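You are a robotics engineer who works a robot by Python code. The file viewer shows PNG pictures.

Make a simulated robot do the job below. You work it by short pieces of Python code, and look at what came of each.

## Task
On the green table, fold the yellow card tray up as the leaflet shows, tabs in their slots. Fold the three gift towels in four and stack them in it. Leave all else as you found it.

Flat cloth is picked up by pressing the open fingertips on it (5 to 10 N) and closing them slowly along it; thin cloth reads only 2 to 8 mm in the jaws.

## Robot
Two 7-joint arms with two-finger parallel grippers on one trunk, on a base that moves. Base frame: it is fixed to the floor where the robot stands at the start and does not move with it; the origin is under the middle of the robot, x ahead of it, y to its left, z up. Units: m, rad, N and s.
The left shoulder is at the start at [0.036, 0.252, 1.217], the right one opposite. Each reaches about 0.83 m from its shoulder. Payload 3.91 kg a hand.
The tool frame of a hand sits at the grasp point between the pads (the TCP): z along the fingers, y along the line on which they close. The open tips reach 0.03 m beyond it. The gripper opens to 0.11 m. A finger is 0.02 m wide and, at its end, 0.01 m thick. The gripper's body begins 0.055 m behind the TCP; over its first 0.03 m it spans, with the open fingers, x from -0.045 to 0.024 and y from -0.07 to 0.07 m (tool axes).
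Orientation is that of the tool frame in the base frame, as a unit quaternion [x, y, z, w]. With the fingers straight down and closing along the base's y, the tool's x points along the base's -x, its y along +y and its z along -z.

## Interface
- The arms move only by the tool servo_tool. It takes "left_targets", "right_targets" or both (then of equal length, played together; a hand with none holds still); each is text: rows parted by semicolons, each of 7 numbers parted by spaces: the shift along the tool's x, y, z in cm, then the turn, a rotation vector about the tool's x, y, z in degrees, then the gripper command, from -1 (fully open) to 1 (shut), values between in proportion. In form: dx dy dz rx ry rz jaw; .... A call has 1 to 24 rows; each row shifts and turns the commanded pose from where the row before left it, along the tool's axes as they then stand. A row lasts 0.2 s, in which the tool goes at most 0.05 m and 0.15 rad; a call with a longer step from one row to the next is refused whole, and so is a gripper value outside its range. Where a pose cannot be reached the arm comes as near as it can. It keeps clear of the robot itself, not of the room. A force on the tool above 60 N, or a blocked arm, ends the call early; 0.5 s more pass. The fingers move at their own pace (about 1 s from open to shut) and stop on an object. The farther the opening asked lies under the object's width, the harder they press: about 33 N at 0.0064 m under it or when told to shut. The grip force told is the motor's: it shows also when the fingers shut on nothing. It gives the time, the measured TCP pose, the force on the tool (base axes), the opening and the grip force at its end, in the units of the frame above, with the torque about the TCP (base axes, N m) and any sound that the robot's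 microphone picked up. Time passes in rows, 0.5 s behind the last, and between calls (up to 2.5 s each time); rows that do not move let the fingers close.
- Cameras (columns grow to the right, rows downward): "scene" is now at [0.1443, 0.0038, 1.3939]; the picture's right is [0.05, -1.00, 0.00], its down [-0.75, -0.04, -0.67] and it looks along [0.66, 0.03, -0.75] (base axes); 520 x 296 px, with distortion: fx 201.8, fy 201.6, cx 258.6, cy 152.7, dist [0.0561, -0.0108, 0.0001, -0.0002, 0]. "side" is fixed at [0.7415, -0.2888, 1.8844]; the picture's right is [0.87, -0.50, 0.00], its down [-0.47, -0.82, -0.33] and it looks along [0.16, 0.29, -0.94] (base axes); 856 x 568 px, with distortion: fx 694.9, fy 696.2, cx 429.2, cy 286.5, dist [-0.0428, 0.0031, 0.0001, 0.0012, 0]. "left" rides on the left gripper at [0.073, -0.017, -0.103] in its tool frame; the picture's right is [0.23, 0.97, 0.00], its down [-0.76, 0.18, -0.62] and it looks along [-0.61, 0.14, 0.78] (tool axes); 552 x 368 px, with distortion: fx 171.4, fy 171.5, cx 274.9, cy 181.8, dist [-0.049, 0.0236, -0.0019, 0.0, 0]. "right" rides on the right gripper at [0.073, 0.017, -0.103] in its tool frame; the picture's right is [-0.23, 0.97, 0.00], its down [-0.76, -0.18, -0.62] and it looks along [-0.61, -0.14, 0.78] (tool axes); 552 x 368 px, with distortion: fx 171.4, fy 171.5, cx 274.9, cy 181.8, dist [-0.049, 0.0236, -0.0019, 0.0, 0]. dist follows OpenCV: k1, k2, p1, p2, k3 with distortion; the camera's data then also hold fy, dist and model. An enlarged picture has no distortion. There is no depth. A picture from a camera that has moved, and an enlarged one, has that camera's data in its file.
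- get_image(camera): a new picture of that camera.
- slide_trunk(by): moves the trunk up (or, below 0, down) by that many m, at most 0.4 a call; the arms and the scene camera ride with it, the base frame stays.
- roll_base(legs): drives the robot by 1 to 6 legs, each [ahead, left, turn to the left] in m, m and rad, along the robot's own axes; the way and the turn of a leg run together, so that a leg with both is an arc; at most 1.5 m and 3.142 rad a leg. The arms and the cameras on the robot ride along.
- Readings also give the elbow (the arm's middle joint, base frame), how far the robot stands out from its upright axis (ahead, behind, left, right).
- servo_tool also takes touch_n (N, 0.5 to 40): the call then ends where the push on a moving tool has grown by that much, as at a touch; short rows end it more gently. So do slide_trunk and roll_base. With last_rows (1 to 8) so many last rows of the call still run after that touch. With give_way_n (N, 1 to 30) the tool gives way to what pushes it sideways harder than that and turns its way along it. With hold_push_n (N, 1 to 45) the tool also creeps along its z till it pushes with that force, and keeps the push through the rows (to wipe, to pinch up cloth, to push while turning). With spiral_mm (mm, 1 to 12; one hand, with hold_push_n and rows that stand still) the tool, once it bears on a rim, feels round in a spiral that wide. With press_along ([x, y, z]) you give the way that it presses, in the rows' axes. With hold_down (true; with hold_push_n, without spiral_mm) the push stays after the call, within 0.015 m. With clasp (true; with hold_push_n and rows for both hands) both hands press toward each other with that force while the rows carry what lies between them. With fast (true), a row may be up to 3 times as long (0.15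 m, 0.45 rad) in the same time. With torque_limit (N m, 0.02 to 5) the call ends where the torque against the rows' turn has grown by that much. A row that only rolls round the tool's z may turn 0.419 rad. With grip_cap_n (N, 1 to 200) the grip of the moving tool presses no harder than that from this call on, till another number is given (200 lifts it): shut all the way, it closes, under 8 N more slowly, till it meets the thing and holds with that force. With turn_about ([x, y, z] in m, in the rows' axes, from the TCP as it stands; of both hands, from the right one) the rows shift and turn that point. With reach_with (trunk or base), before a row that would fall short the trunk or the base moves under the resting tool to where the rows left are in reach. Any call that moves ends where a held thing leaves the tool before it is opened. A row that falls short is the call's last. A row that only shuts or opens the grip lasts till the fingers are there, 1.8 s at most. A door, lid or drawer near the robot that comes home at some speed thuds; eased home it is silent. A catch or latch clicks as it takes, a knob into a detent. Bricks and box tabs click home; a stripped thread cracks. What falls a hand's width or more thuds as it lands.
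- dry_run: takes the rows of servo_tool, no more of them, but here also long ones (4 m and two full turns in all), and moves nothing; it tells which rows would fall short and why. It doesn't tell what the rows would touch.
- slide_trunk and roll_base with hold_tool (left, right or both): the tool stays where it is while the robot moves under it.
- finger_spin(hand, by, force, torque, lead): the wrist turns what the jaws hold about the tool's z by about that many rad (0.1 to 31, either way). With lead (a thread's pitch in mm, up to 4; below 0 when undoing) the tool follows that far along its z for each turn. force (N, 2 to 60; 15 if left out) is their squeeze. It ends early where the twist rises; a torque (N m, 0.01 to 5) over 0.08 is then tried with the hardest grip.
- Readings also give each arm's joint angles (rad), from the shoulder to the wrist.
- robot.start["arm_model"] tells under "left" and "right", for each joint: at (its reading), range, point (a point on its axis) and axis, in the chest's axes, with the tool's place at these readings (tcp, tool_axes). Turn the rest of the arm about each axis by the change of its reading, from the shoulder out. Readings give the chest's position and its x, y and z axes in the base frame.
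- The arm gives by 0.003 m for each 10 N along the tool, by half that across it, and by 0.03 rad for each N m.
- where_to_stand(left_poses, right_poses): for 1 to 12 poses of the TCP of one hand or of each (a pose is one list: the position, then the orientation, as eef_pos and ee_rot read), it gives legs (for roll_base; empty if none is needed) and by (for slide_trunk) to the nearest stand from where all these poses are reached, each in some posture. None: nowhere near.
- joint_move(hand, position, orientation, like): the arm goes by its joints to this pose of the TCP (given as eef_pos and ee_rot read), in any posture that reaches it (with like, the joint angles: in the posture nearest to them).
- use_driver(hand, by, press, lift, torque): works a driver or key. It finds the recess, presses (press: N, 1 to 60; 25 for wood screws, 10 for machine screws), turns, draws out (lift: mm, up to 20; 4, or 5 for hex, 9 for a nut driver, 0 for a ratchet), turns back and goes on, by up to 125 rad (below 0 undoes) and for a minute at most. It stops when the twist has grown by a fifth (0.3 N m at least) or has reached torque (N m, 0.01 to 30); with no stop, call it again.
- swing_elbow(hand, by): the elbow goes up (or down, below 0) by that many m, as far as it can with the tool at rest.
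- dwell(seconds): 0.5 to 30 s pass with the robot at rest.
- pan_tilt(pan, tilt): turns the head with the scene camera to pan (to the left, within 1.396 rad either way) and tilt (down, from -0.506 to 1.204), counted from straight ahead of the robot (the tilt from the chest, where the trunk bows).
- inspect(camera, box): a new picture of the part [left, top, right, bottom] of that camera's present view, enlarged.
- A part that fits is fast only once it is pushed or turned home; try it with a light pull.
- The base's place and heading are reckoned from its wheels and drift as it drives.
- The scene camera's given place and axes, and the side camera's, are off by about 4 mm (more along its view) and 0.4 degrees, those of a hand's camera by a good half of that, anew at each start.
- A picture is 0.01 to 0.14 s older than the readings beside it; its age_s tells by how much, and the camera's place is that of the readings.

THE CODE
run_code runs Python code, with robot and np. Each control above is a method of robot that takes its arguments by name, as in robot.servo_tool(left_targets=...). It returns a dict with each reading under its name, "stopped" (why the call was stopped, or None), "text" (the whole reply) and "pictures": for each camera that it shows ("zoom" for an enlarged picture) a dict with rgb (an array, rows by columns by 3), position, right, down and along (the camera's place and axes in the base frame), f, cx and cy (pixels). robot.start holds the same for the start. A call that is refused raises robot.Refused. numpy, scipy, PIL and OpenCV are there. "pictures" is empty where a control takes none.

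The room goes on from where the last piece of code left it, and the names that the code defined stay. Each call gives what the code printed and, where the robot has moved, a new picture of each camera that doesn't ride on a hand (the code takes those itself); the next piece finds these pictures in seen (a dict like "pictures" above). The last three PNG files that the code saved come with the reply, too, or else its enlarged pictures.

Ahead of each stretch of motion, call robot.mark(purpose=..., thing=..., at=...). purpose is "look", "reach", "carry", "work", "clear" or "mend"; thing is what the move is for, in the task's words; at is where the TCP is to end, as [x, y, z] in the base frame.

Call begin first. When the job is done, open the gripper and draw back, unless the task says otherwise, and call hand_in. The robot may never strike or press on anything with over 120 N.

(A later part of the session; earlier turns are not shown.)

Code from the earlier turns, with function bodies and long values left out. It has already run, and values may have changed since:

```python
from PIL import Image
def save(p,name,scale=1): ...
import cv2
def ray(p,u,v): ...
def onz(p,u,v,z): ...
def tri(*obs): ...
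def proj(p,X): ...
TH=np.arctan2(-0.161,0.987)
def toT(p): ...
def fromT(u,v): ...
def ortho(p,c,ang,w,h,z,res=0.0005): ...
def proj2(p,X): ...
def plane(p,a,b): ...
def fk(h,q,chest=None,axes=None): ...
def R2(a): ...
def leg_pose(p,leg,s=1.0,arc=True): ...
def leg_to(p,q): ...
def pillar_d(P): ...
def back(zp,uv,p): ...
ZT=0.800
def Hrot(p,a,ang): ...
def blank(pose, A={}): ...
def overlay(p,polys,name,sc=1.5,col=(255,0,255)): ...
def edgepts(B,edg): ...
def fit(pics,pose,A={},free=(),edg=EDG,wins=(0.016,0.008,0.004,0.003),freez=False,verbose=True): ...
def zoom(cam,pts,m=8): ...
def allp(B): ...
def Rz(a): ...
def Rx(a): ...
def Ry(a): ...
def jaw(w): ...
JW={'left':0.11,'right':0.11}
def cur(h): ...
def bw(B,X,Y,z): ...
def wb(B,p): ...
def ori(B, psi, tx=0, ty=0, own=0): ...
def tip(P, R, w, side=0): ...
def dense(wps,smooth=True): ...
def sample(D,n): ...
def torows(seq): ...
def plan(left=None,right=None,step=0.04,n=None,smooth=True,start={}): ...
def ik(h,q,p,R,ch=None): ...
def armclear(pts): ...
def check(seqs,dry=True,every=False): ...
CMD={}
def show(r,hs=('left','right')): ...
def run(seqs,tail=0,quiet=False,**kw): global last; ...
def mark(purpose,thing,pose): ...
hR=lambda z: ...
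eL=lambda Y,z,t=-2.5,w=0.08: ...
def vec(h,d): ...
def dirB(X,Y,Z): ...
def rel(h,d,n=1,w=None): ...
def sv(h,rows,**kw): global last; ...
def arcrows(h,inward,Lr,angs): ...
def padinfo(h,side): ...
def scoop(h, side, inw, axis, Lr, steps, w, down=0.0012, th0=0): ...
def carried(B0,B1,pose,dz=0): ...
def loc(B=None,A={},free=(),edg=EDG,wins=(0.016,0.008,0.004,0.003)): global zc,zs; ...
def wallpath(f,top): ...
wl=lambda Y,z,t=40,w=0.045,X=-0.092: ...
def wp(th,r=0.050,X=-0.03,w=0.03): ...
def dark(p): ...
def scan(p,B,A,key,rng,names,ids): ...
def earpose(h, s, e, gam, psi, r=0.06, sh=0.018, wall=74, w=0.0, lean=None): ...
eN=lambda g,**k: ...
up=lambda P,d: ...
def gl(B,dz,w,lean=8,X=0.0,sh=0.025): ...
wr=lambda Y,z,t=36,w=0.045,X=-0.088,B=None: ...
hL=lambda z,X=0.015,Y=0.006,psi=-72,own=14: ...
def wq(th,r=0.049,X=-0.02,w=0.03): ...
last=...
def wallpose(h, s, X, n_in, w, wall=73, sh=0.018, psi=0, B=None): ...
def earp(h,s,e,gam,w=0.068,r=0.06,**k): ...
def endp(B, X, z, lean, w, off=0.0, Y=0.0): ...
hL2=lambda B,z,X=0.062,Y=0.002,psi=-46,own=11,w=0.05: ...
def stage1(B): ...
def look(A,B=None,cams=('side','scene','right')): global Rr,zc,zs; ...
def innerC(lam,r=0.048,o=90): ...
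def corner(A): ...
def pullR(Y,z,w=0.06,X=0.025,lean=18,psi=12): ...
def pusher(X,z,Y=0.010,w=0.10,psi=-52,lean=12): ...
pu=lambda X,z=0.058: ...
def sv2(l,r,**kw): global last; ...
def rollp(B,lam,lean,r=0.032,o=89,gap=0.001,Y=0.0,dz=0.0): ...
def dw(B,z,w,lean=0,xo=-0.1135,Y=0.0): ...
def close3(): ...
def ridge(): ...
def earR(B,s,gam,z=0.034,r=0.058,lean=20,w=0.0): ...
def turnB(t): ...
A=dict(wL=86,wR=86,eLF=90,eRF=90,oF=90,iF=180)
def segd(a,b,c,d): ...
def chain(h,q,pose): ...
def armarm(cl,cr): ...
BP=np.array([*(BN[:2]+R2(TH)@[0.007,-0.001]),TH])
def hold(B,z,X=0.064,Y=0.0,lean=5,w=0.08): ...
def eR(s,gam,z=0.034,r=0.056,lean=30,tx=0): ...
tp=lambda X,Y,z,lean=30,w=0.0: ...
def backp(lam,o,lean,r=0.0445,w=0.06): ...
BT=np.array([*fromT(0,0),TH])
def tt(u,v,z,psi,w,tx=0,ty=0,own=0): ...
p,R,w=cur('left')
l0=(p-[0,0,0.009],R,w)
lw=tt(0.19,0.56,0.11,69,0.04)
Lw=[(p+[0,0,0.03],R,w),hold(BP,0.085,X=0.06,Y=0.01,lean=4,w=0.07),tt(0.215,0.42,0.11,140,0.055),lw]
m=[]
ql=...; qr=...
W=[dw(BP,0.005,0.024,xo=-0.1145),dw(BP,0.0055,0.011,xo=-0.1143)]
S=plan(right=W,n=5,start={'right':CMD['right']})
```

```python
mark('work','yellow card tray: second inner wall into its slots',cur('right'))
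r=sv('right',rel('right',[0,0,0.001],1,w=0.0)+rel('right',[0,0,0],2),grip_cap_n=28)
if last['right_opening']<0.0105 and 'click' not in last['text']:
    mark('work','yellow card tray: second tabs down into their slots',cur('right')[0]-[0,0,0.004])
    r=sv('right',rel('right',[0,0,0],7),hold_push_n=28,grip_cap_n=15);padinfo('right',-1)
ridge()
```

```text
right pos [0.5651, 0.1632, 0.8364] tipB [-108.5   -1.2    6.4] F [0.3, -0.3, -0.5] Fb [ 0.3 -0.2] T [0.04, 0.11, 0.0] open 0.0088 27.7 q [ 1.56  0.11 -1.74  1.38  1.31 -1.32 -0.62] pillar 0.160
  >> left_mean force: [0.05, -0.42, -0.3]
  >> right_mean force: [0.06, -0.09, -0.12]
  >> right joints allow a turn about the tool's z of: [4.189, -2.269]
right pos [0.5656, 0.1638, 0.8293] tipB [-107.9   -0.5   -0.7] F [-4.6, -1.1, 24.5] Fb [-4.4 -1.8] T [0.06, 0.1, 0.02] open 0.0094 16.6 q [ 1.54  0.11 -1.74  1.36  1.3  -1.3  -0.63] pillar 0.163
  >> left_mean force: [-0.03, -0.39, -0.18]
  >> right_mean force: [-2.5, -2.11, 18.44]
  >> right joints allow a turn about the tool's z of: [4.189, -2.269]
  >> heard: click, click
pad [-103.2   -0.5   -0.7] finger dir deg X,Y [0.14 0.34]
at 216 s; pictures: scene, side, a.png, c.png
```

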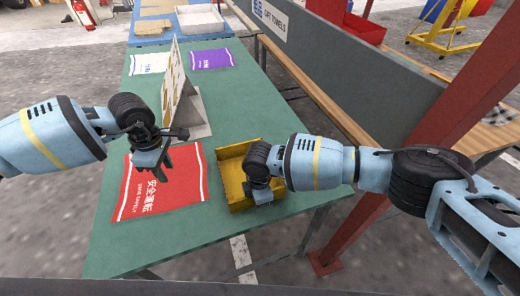

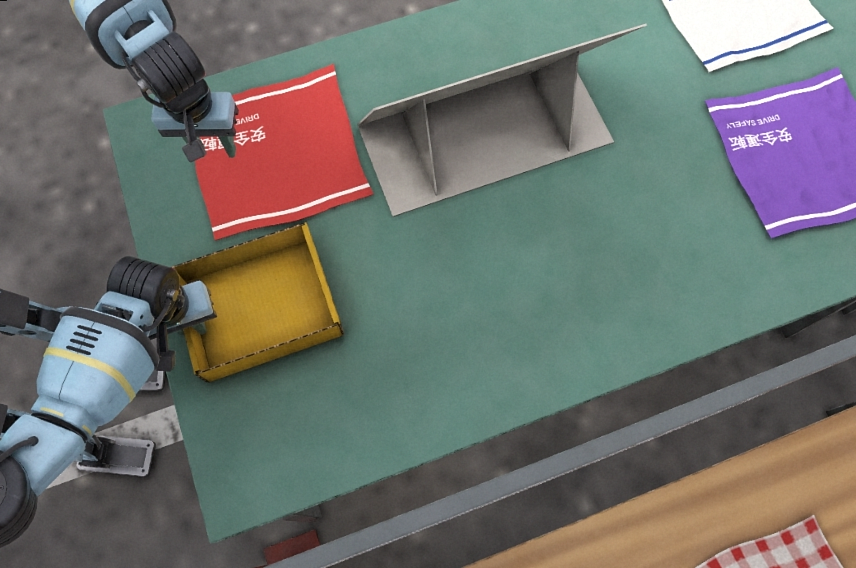

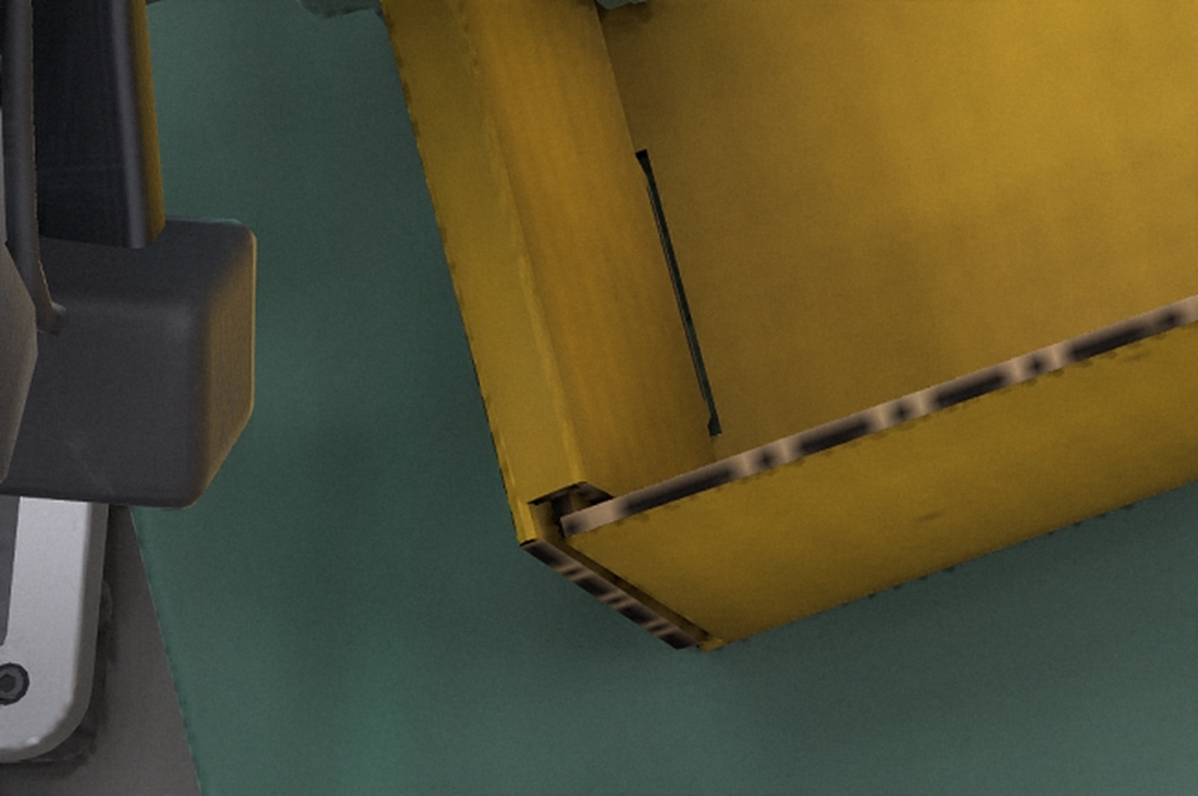

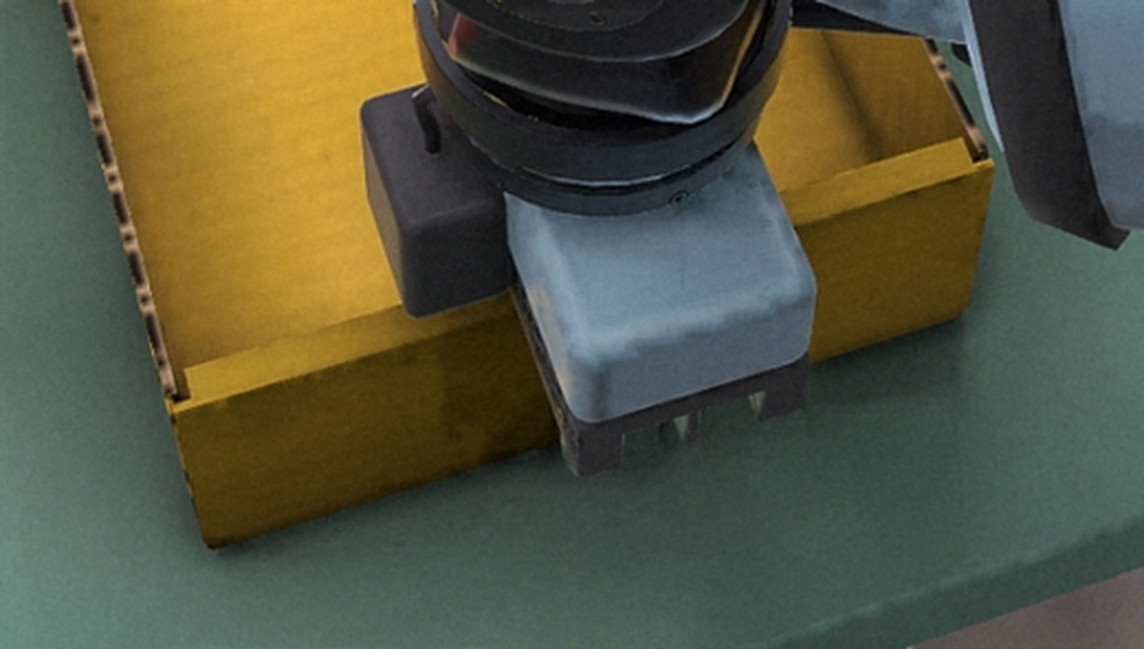

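```python
rp=np.array(last['robot x, y, heading']);print(rp,toT(rp),np.degrees(rp[2]-TH))
S2=np.array([*fromT(-0.305,0.605),TH])
leg=leg_to(rp,S2);print(leg)
def moved(P,a,b):  # point riding on the base from pose a to b
    q=R2(-a[2])@(np.array(P[:2])-a[:2]);return np.array([*(b[:2]+R2(b[2])@q),P[2]])
def legpose(a,leg,t):
    th=leg[2]*t;return np.array([*(a[:2]+R2(a[2]+th/2)@(np.array(leg[:2])*t)*np.sinc(th/2/np.pi)),a[2]+th])
print(legpose(rp,leg,1),S2)
p,R,_=cur('right');s0=(p-[0,0,0.008],R,0.003)
rw=tt(0.02,0.22,0.105,69,0.036)
Rs=[s0,(p+[0,0,0.002],R,0.003),(p+[0,0,0.003],R,0.018),(p+[0,0,0.004],R,0.028),(p+[0,0,0.012],R,0.03)]
Rs+=plan(right=[(p+[0,0,0.055],R,0.03),(p+[0,-0.004,0.088],R,0.032),rw],start={'right':Rs[-1]},step=0.04)['right'][1:]
S={'right':Rs};check(S)
q=last['right_joint angles']
for s in Rs[1:]: q,e,cr=chain('right',q,s)
ql,e,cl=chain('left',last['left_joint angles'],cur('left'))
for t in np.linspace(0,1,5):
    b=legpose(rp,leg,t);c=[moved(x,rp,b) for x in cr];l=[moved(x,rp,b) for x in cl]
    print('%.2f pillar %.3f'%(t,min(pillar_d(x) for x in np.r_[np.linspace(c[0],c[1],6),np.linspace(c[1],c[2],8)])),'Relbow',toT(c[1]).round(2),'Rhand',toT(c[3]).round(2),'Lhand',toT(l[3]).round(2))
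```

```text
[ 0.1676  0.3792 -0.535 ] [-0.3665  0.4708] -21.38871805436606
[0.03572580014717039, 0.14407339067708821, 0.3733035528294433]
[ 0.2499  0.5017 -0.1617] [ 0.2499  0.5017 -0.1617]
right rows 10 ikerr 0.0001 pillar 0.117 q [ 1.7   0.47 -1.64  1.74  1.4  -1.46 -0.29] elbow [-0.19 -0.  ] 1.16 ext 0.458
every row is in reach
0.00 pillar 0.117 Relbow [-0.19 -0.  ] Rhand [0.02 0.22] Lhand [0.19 0.56]
0.25 pillar 0.109 Relbow [-0.13  0.05] Rhand [0.06 0.29] Lhand [0.2  0.64]
0.50 pillar 0.150 Relbow [-0.07  0.1 ] Rhand [0.1  0.36] Lhand [0.2  0.73]
0.75 pillar 0.211 Relbow [-0.01  0.16] Rhand [0.13 0.44] Lhand [0.19 0.81]
1.00 pillar 0.278 Relbow [0.03 0.23] Rhand [0.15 0.51] Lhand [0.18 0.89]
at 216 s; pictures: scene, side
```

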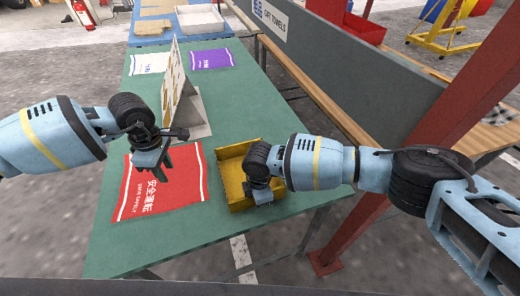

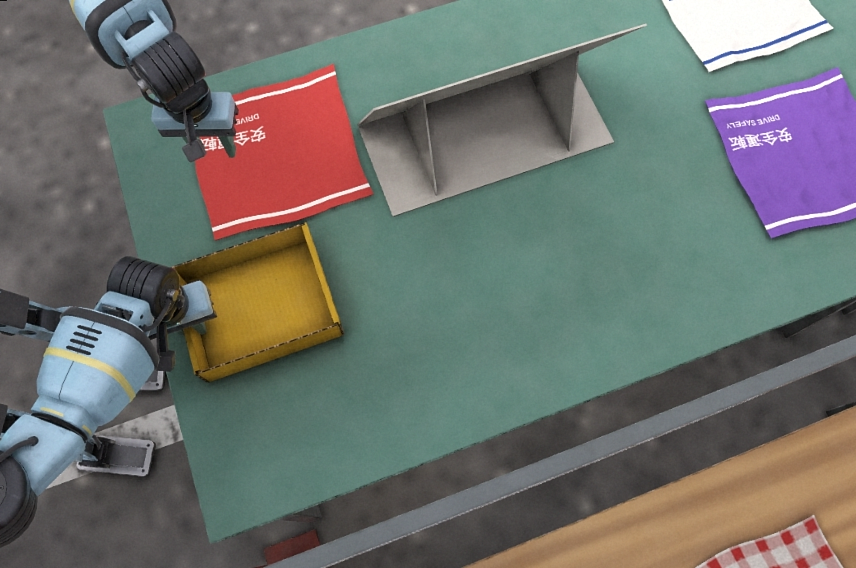

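```python
rw=tt(0.04,0.268,0.108,69,0.036)
Rs=Rs[:5]+plan(right=[(p+[0,0,0.055],R,0.03),(p+[0,-0.004,0.088],R,0.032),rw],start={'right':Rs[4]},step=0.04)['right'][1:]
mark('clear','yellow card tray',rw)
run({'right':Rs},grip_cap_n=200)
A=dict(wL=88,wR=88,eLF=90,eRF=90,oF=90,iF=180,eLN=90,eRN=90,oN=90,iN=180)
mark('reach','red gift towel',moved(rw[0],rp,S2))
last=robot.roll_base(legs=[leg]);show(last);print(last['robot x, y, heading'],toT(last['robot x, y, heading']))
look(A,cams=('side','scene'))
```

```text
right pos [0.5365, 0.1143, 0.9346] tipB [-129.   -54.3  104.6] F [0.0, -0.1, -0.2] Fb [ 0.  -0.1] T [0.01, 0.0, 0.0] open 0.0362 0.1 q [ 1.69  0.32 -1.62  1.65  1.4  -1.49 -0.24] pillar 0.119
  >> right joints allow a turn about the tool's z of: [3.491, -2.793]
left pos [0.7715, 0.7082, 0.9371] tipB [  7.7 569.9 107.1] F [-0.2, -0.5, -0.3] Fb [-0.1 -0.5] T [0.06, -0.02, 0.01] open 0.0395 0.0 q [ 1.52  0.9  -1.38  1.75 -1.8   1.53 -0.72] pillar 1.147
right pos [0.6907, 0.3905, 0.9348] tipB [-21.2 243.  104.8] F [-0.3, 0.3, 0.3] Fb [-0.3  0.2] T [-0.04, -0.03, 0.0] open 0.0362 0.1 q [ 1.69  0.32 -1.62  1.65  1.4  -1.49 -0.24] pillar 0.330
[0.2497, 0.501, -0.157] [-0.3051  0.6043]
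at 221 s; pictures: scene, side, a.png, b.png
```

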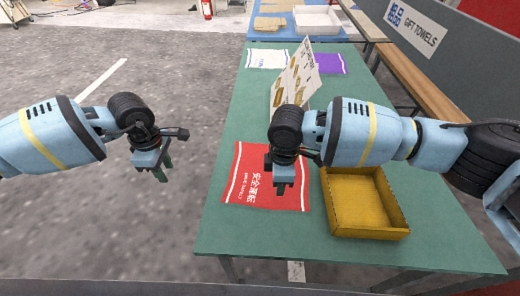

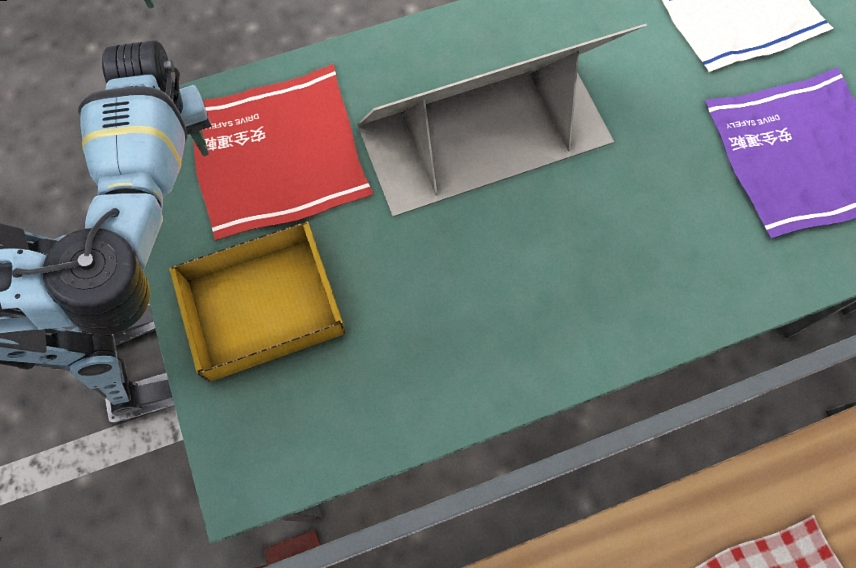

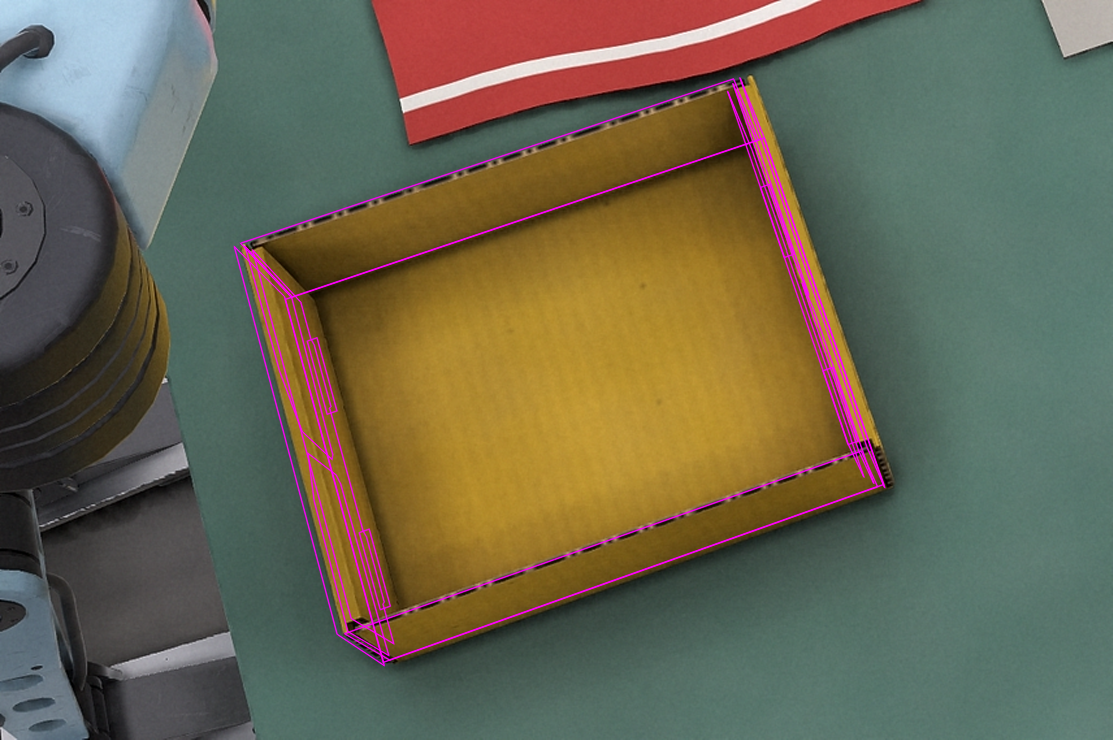

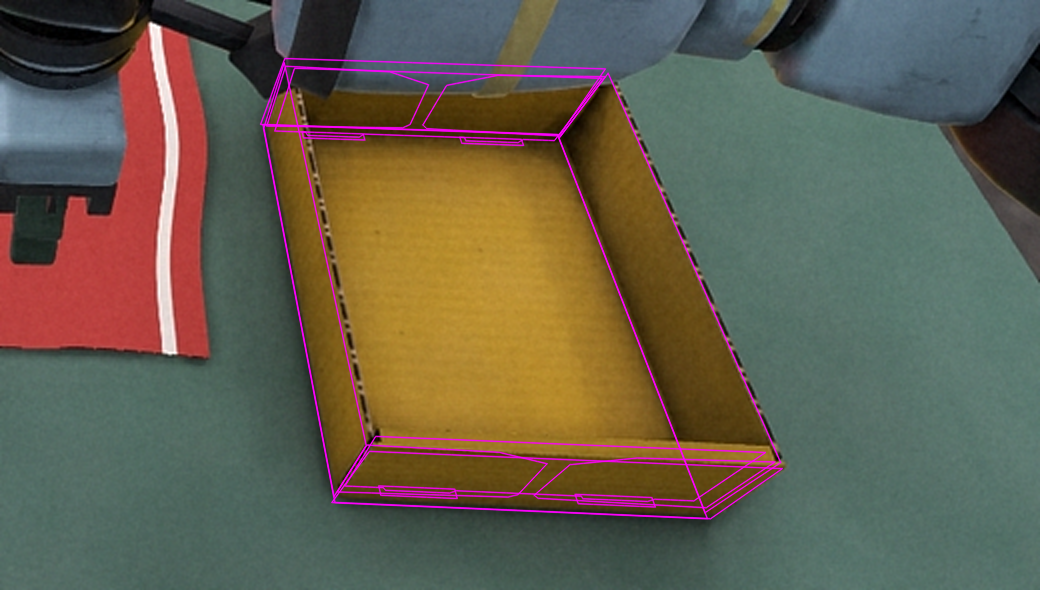

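```python
BP=np.array([*(BP[:2]+R2(TH)@[0.004,0.0]),TH]);BTray=BP.copy()
def ortT(cam,u0,u1,v0,v1,z=0.002,res=0.0004,p=None,name=None,grid=0.05):
    pts=[bw(BT,u,v,zz) for u in(u0,u1) for v in(v0,v1) for zz in(0,z)]
    if p is None: p=zoom(cam,pts,2) if cam in('side','scene') else robot.get_image(camera=cam)['pictures'][cam]
    c=fromT((u0+u1)/2,(v0+v1)/2);im=ortho(p,c,TH,u1-u0,v1-v0,ZT+z,res).copy();raw=im.copy()
    for u in np.arange(np.ceil(u0/grid)*grid,u1,grid):
        x=int(round((u-u0)/res));cv2.putText(im,'%.2f'%u,(x+2,12),0,0.4,(0,255,255),1)
        for v in np.arange(np.ceil(v0/grid)*grid,v1,grid):
            y=int(round((v1-v)/res));cv2.drawMarker(im,(x,y),(0,255,255),cv2.MARKER_CROSS,7,1)
    for v in np.arange(np.ceil(v0/grid)*grid,v1,grid): cv2.putText(im,'%.2f'%v,(2,int(round((v1-v)/res))-3),0,0.4,(0,255,255),1)
    if name: Image.fromarray(im).save(name)
    return raw
o1=ortT('side',0.09,0.47,0.42,0.79,name='a.png')
o2=ortT('scene',0.09,0.47,0.42,0.79,name='b.png')
Rr=robot.get_image(camera='right')['pictures']['right'];save(Rr,'c.png',2)
```

```text
at 221 s; pictures: a.png, b.png, c.png
```

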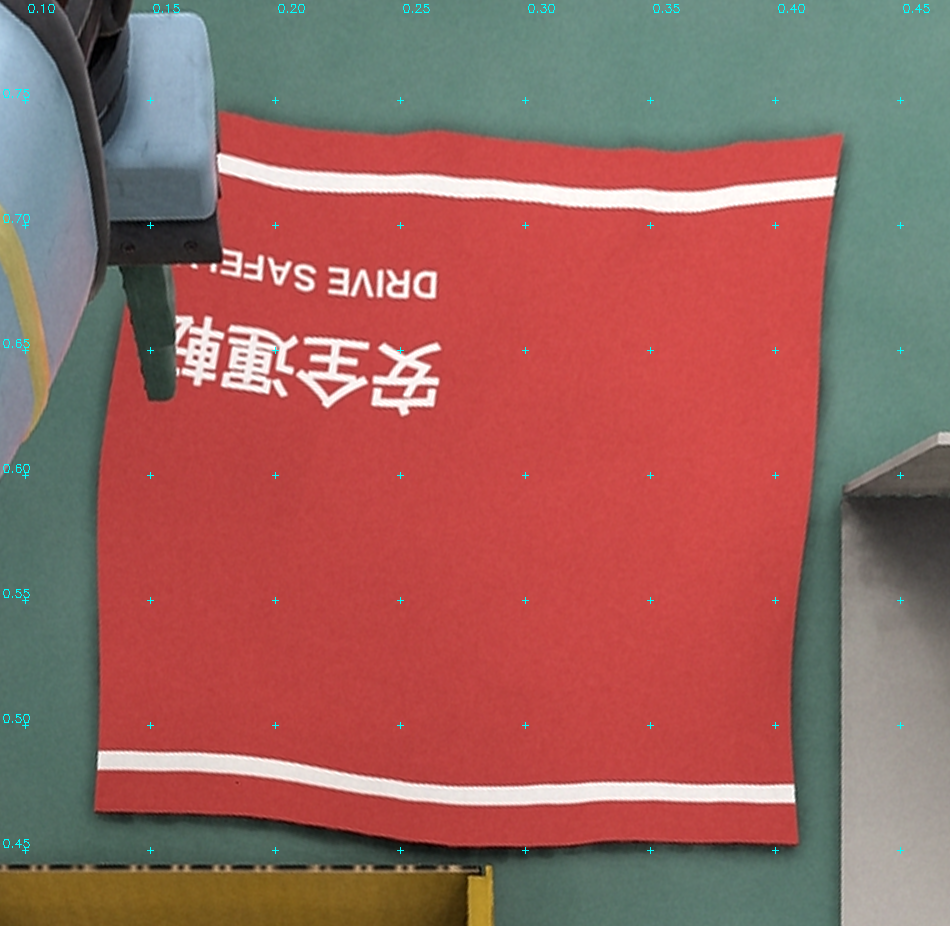

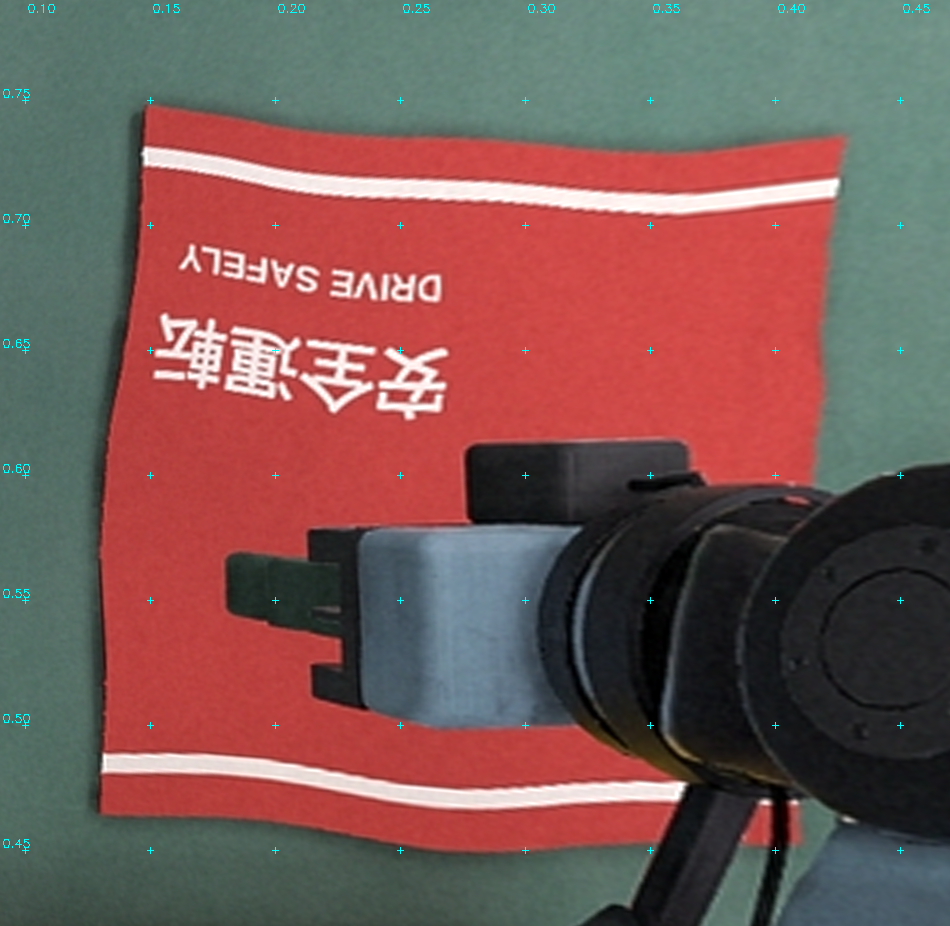

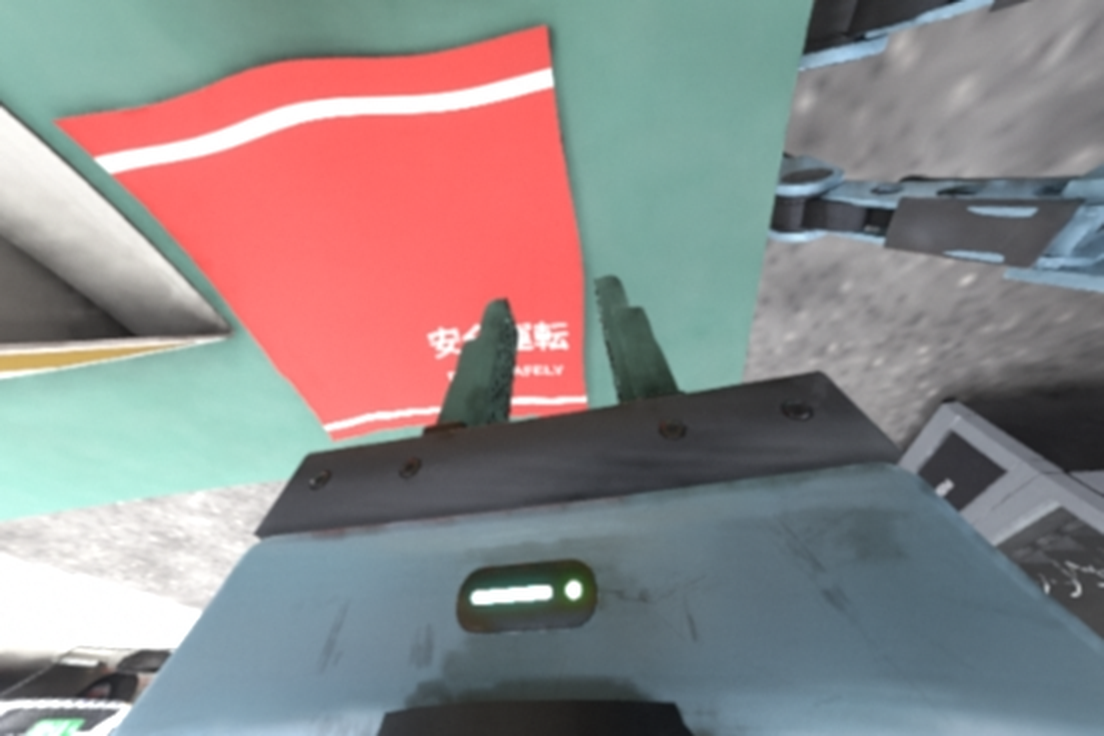

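```python
ZTAB={'left':0.0015,'right':-0.003}
def pin(h,c,e1,e2,z,w=0.036,a=0.006,b=0.014,psi=None,**k):
    # c: corner (u,v); e1: unit vector into the cloth along the closing line; e2: into the cloth across it
    q=np.array(c)+np.array(e1)*(a+w/2)+np.array(e2)*b
    return tt(q[0],q[1],z+ZTAB[h],psi,w,**k)
dv=lambda deg:np.array([np.cos(np.radians(deg)),np.sin(np.radians(deg))])
gLr=lambda z:pin('left',(0.1485,0.748),dv(-8),dv(-95),z,psi=85)
gRr=lambda z:pin('right',(0.129,0.465),dv(-1),dv(89),z,psi=89)
S=plan(left=[tt(0.168,0.77,0.06,86,0.036),gLr(0.022),gLr(0.008)],right=[tt(0.152,0.495,0.06,89,0.036),gRr(0.022),gRr(0.008)],step=0.033);check(S)
mark('reach','red gift towel: near corners',S['right'][-1])
run(S,grip_cap_n=200)
def hands(sc=2):
    for h,n in(('left','l.png'),('right','r.png')): save(robot.get_image(camera=h)['pictures'][h],n,sc)
hands();_=ortT('scene',0.05,0.47,0.42,0.79,name='b.png')
```

```text
left rows 7 ikerr 0.0000 pillar 0.797 q [ 1.41  0.49 -1.49  1.57 -1.97  1.43 -0.57] elbow [0.01 0.99] 1.08 ext 0.495
right rows 7 ikerr 0.0000 pillar 0.261 q [ 1.54  0.51 -1.71  1.64  1.26 -1.3  -0.36] elbow [0.02 0.22] 1.12 ext 0.480
every row is in reach
left pos [0.7407, 0.5499, 0.8387] tipB [ -1.4 408.6   8.7] F [0.2, -0.1, -0.1] Fb [ 0.2 -0.1] T [0.01, 0.03, 0.0] open 0.0365 0.2 q [ 1.4   0.48 -1.48  1.56 -1.98  1.44 -0.57] pillar 1.034
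right pos [0.682, 0.3035, 0.835] tipB [-19.6 155.9   5. ] F [-0.1, -0.2, 0.1] Fb [-0.1 -0.2] T [0.03, -0.03, 0.0] open 0.0362 0.0 q [ 1.54  0.51 -1.71  1.64  1.25 -1.3  -0.36] pillar 0.265
  >> left joints allow a turn about the tool's z of: [2.443, -4.014]
  >> right joints allow a turn about the tool's z of: [3.491, -2.618]
at 223 s; pictures: scene, side, l.png, r.png, b.png
```

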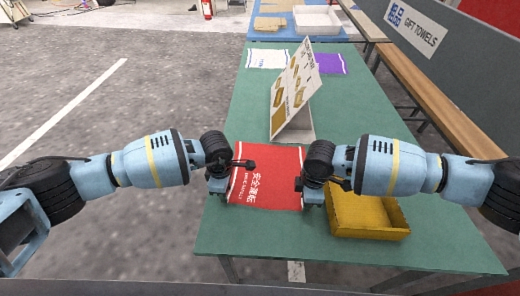

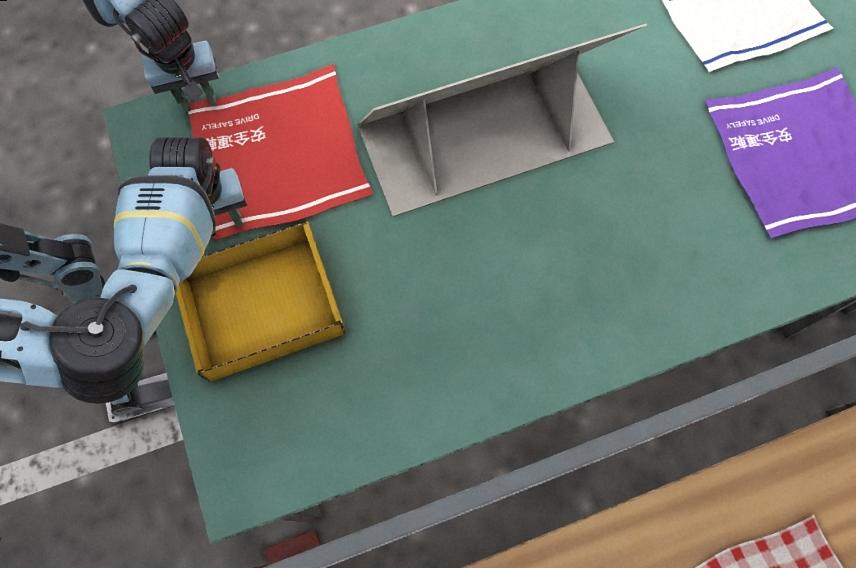

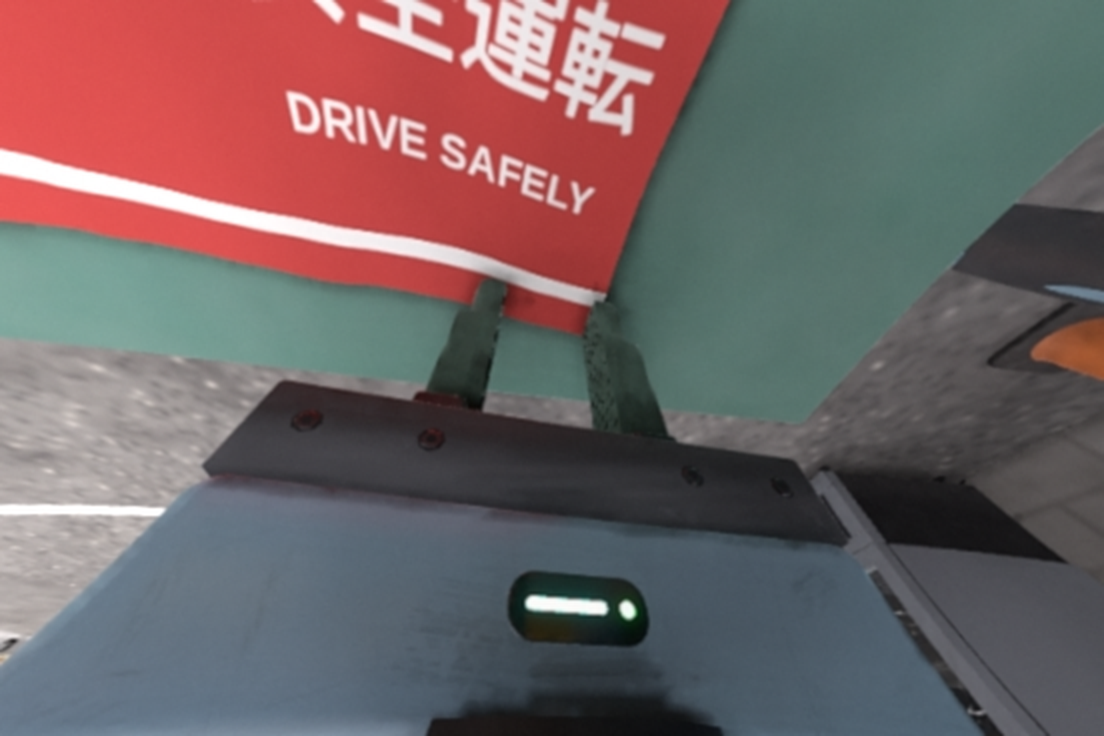

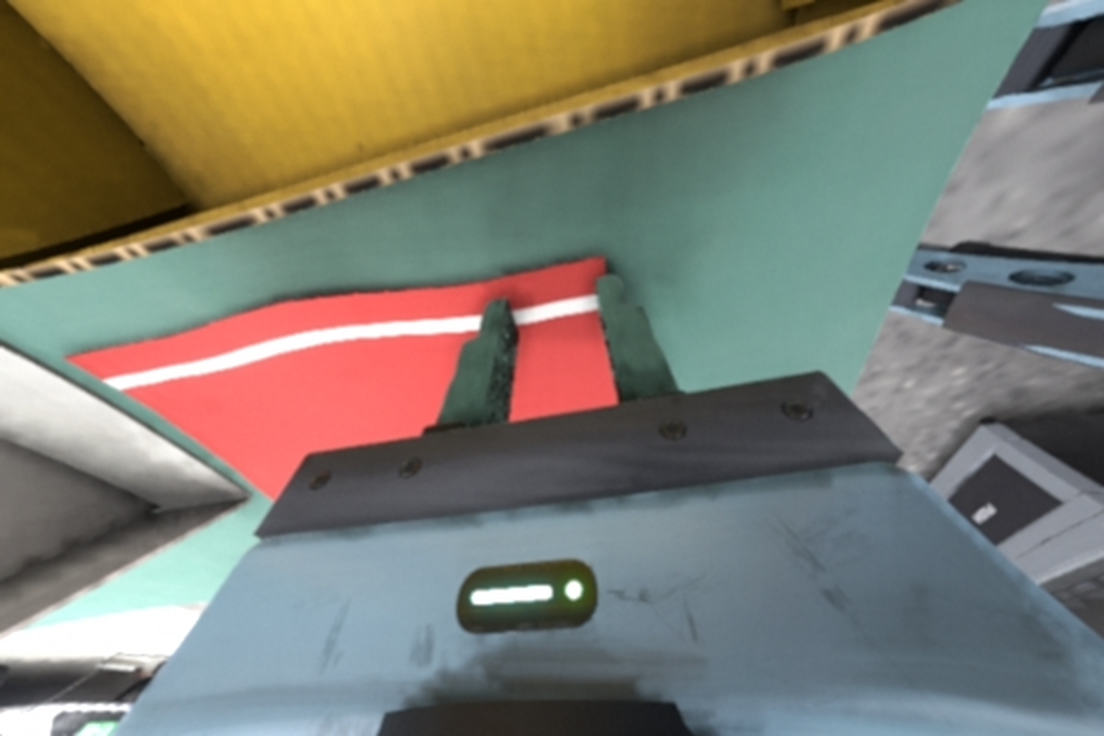

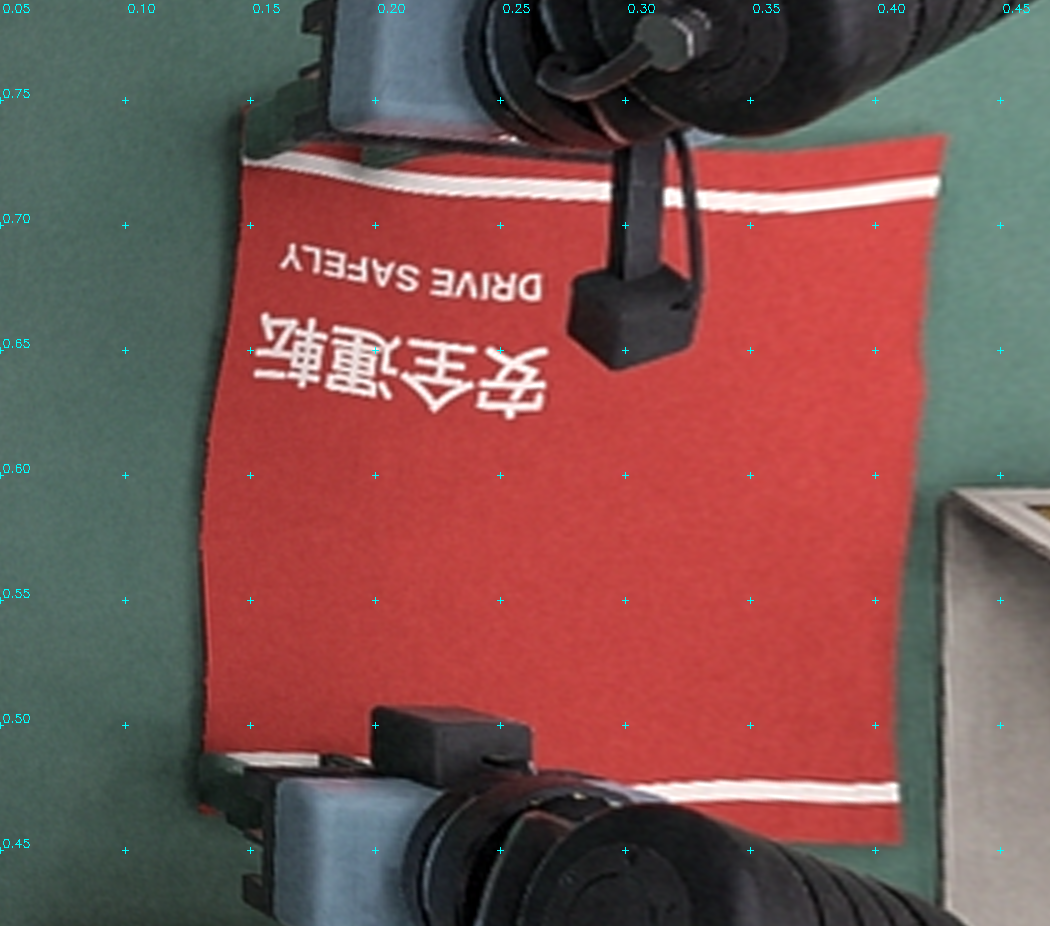

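```python
def pinchrows(w0,still=3,n=6,hold=2):
    return ['0 0 0 0 0 0 %.3f'%jaw(w0)]*still+['0 0 0 0 0 0 %.3f'%jaw(w) for w in np.linspace(w0,0.012,n+1)[1:]]+['0 0 0 0 0 0 1']*hold
rows=pinchrows(0.036,4,6,3)
mark('reach','red gift towel: pinch the near corners',gRr(0.001))
r=sv2(rows,rows,hold_push_n=7);JW['left']=JW['right']=0.0
hands();_=ortT('side',0.05,0.47,0.42,0.79,name='b.png')
```

```text
left pos [0.7407, 0.5498, 0.8325] tipB [ -1.3 408.4   2.5] F [-0.5, -0.4, 7.7] Fb [-0.4 -0.5] T [-0.02, 0.08, 0.01] open 0.0 25.9 q [ 1.39  0.48 -1.48  1.55 -1.99  1.42 -0.58] pillar 1.033
right pos [0.6819, 0.3049, 0.8279] tipB [-19.8 157.3  -2.1] F [0.6, 0.9, 6.1] Fb [0.4 1. ] T [0.03, 0.06, -0.01] open 0.0092 30.8 q [ 1.52  0.5  -1.71  1.63  1.24 -1.3  -0.36] pillar 0.267
  >> left_mean force: [-0.09, -0.05, 6.06]
  >> right_mean force: [0.13, 0.33, 6.0]
  >> left joints allow a turn about the tool's z of: [2.443, -4.014]
  >> right joints allow a turn about the tool's z of: [4.363, -2.618]
at 227 s; pictures: scene, side, l.png, r.png, b.png
```

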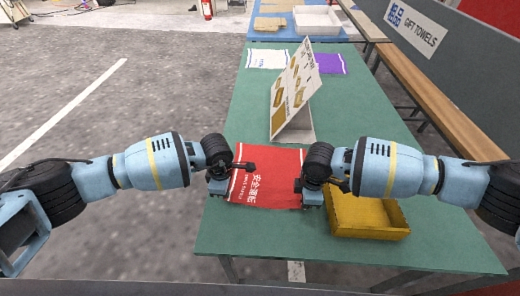

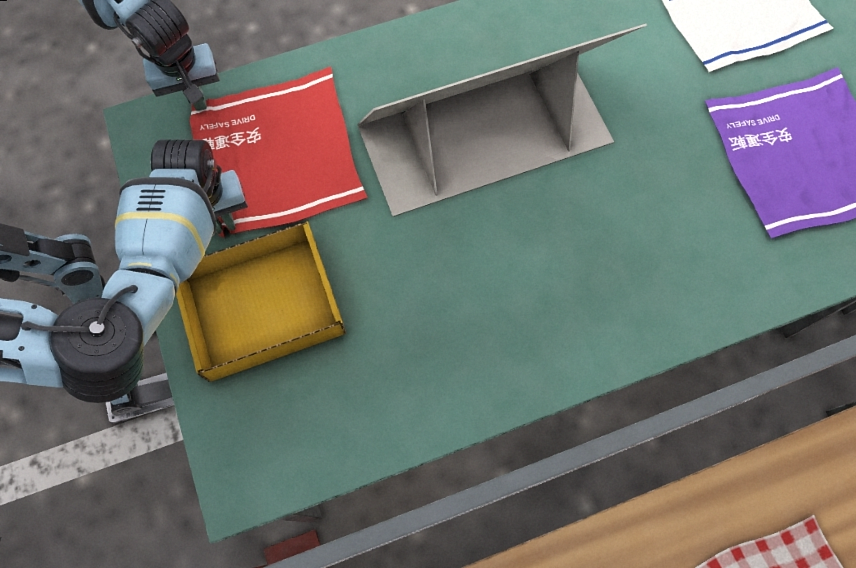

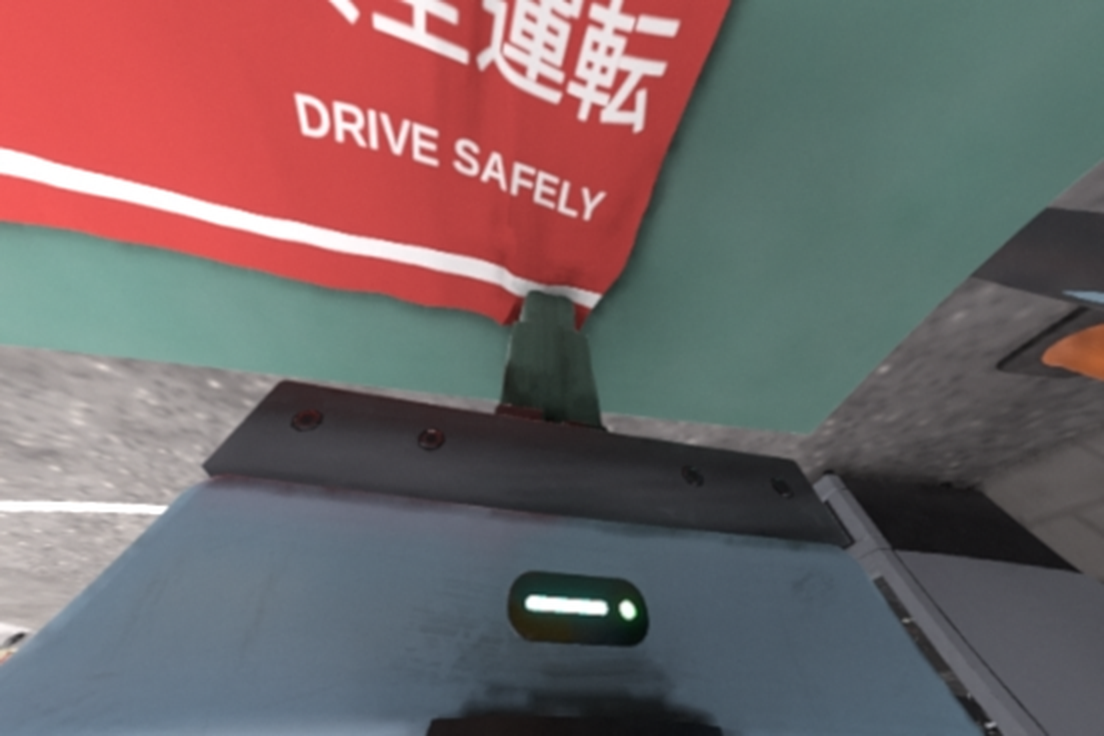

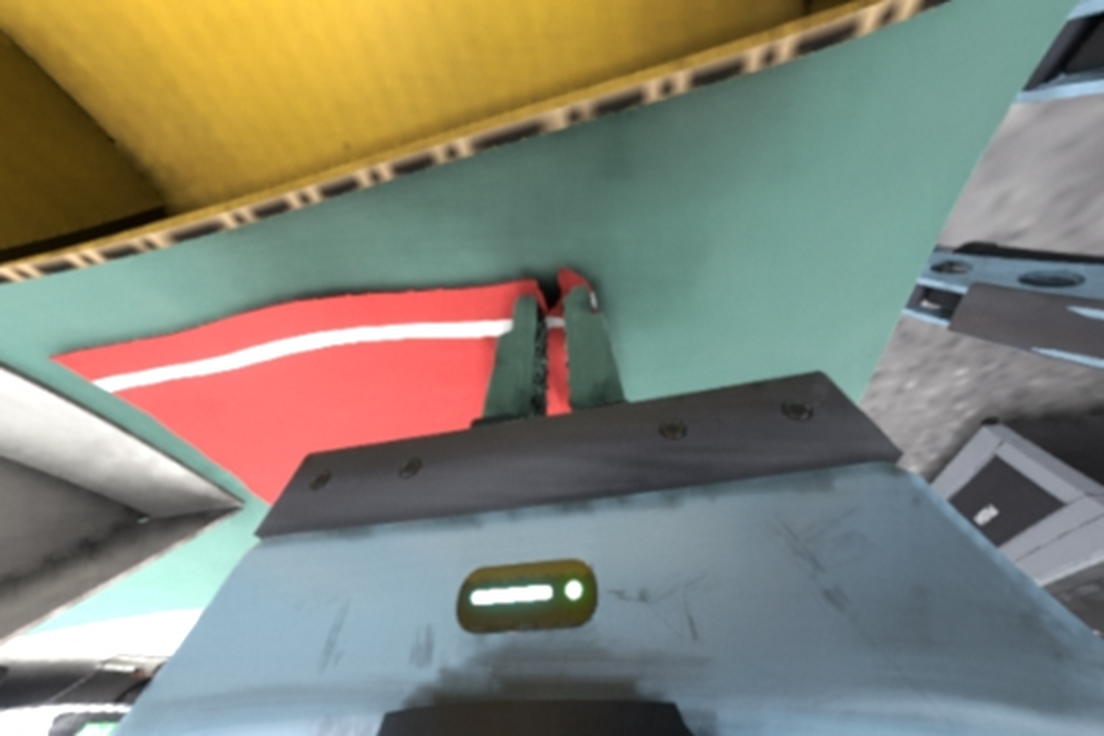

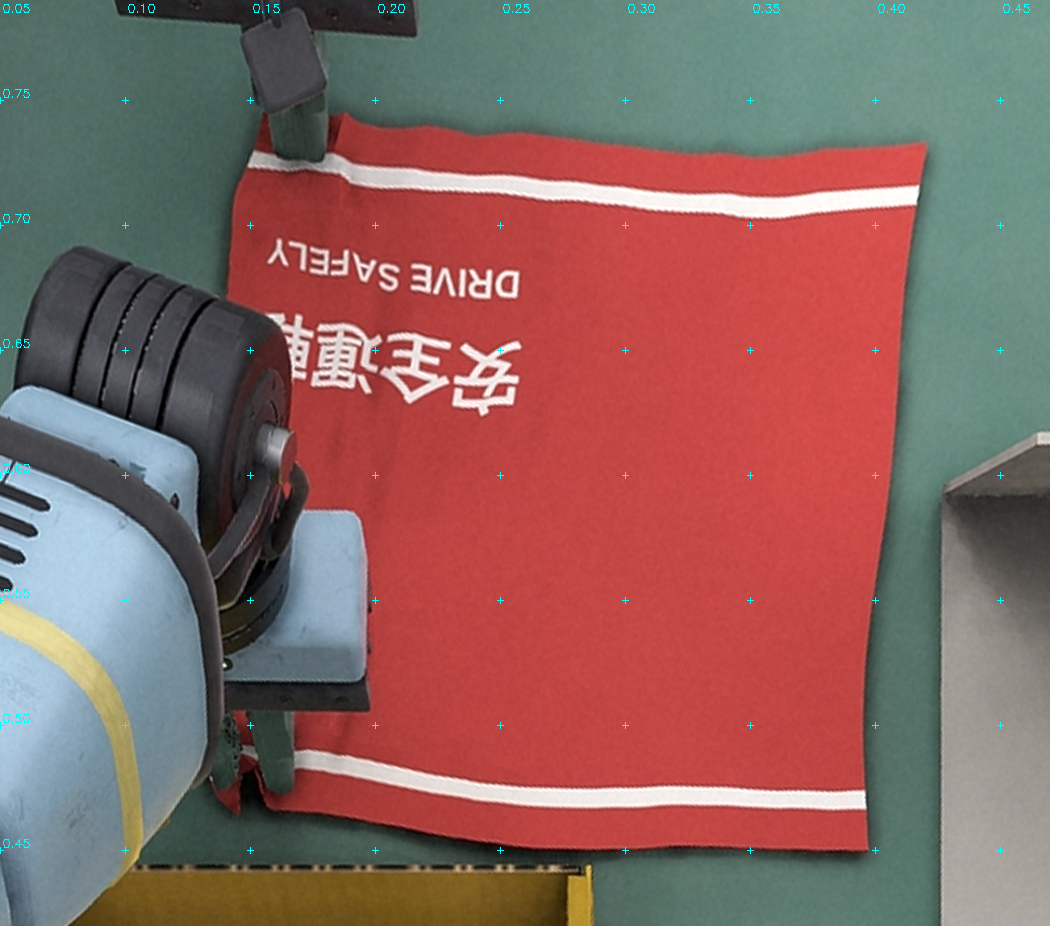

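```python
zz=robot.inspect(camera='left',box=[220,110,340,190])['pictures']['zoom'];save(zz,'l.png',2)
zz=robot.inspect(camera='right',box=[220,110,340,190])['pictures']['zoom'];save(zz,'r.png',2)
_=ortT('side',0.12,0.26,0.68,0.78,res=0.00014,name='b.png',grid=0.02)
```

```text
at 227 s; pictures: l.png, r.png, b.png
```

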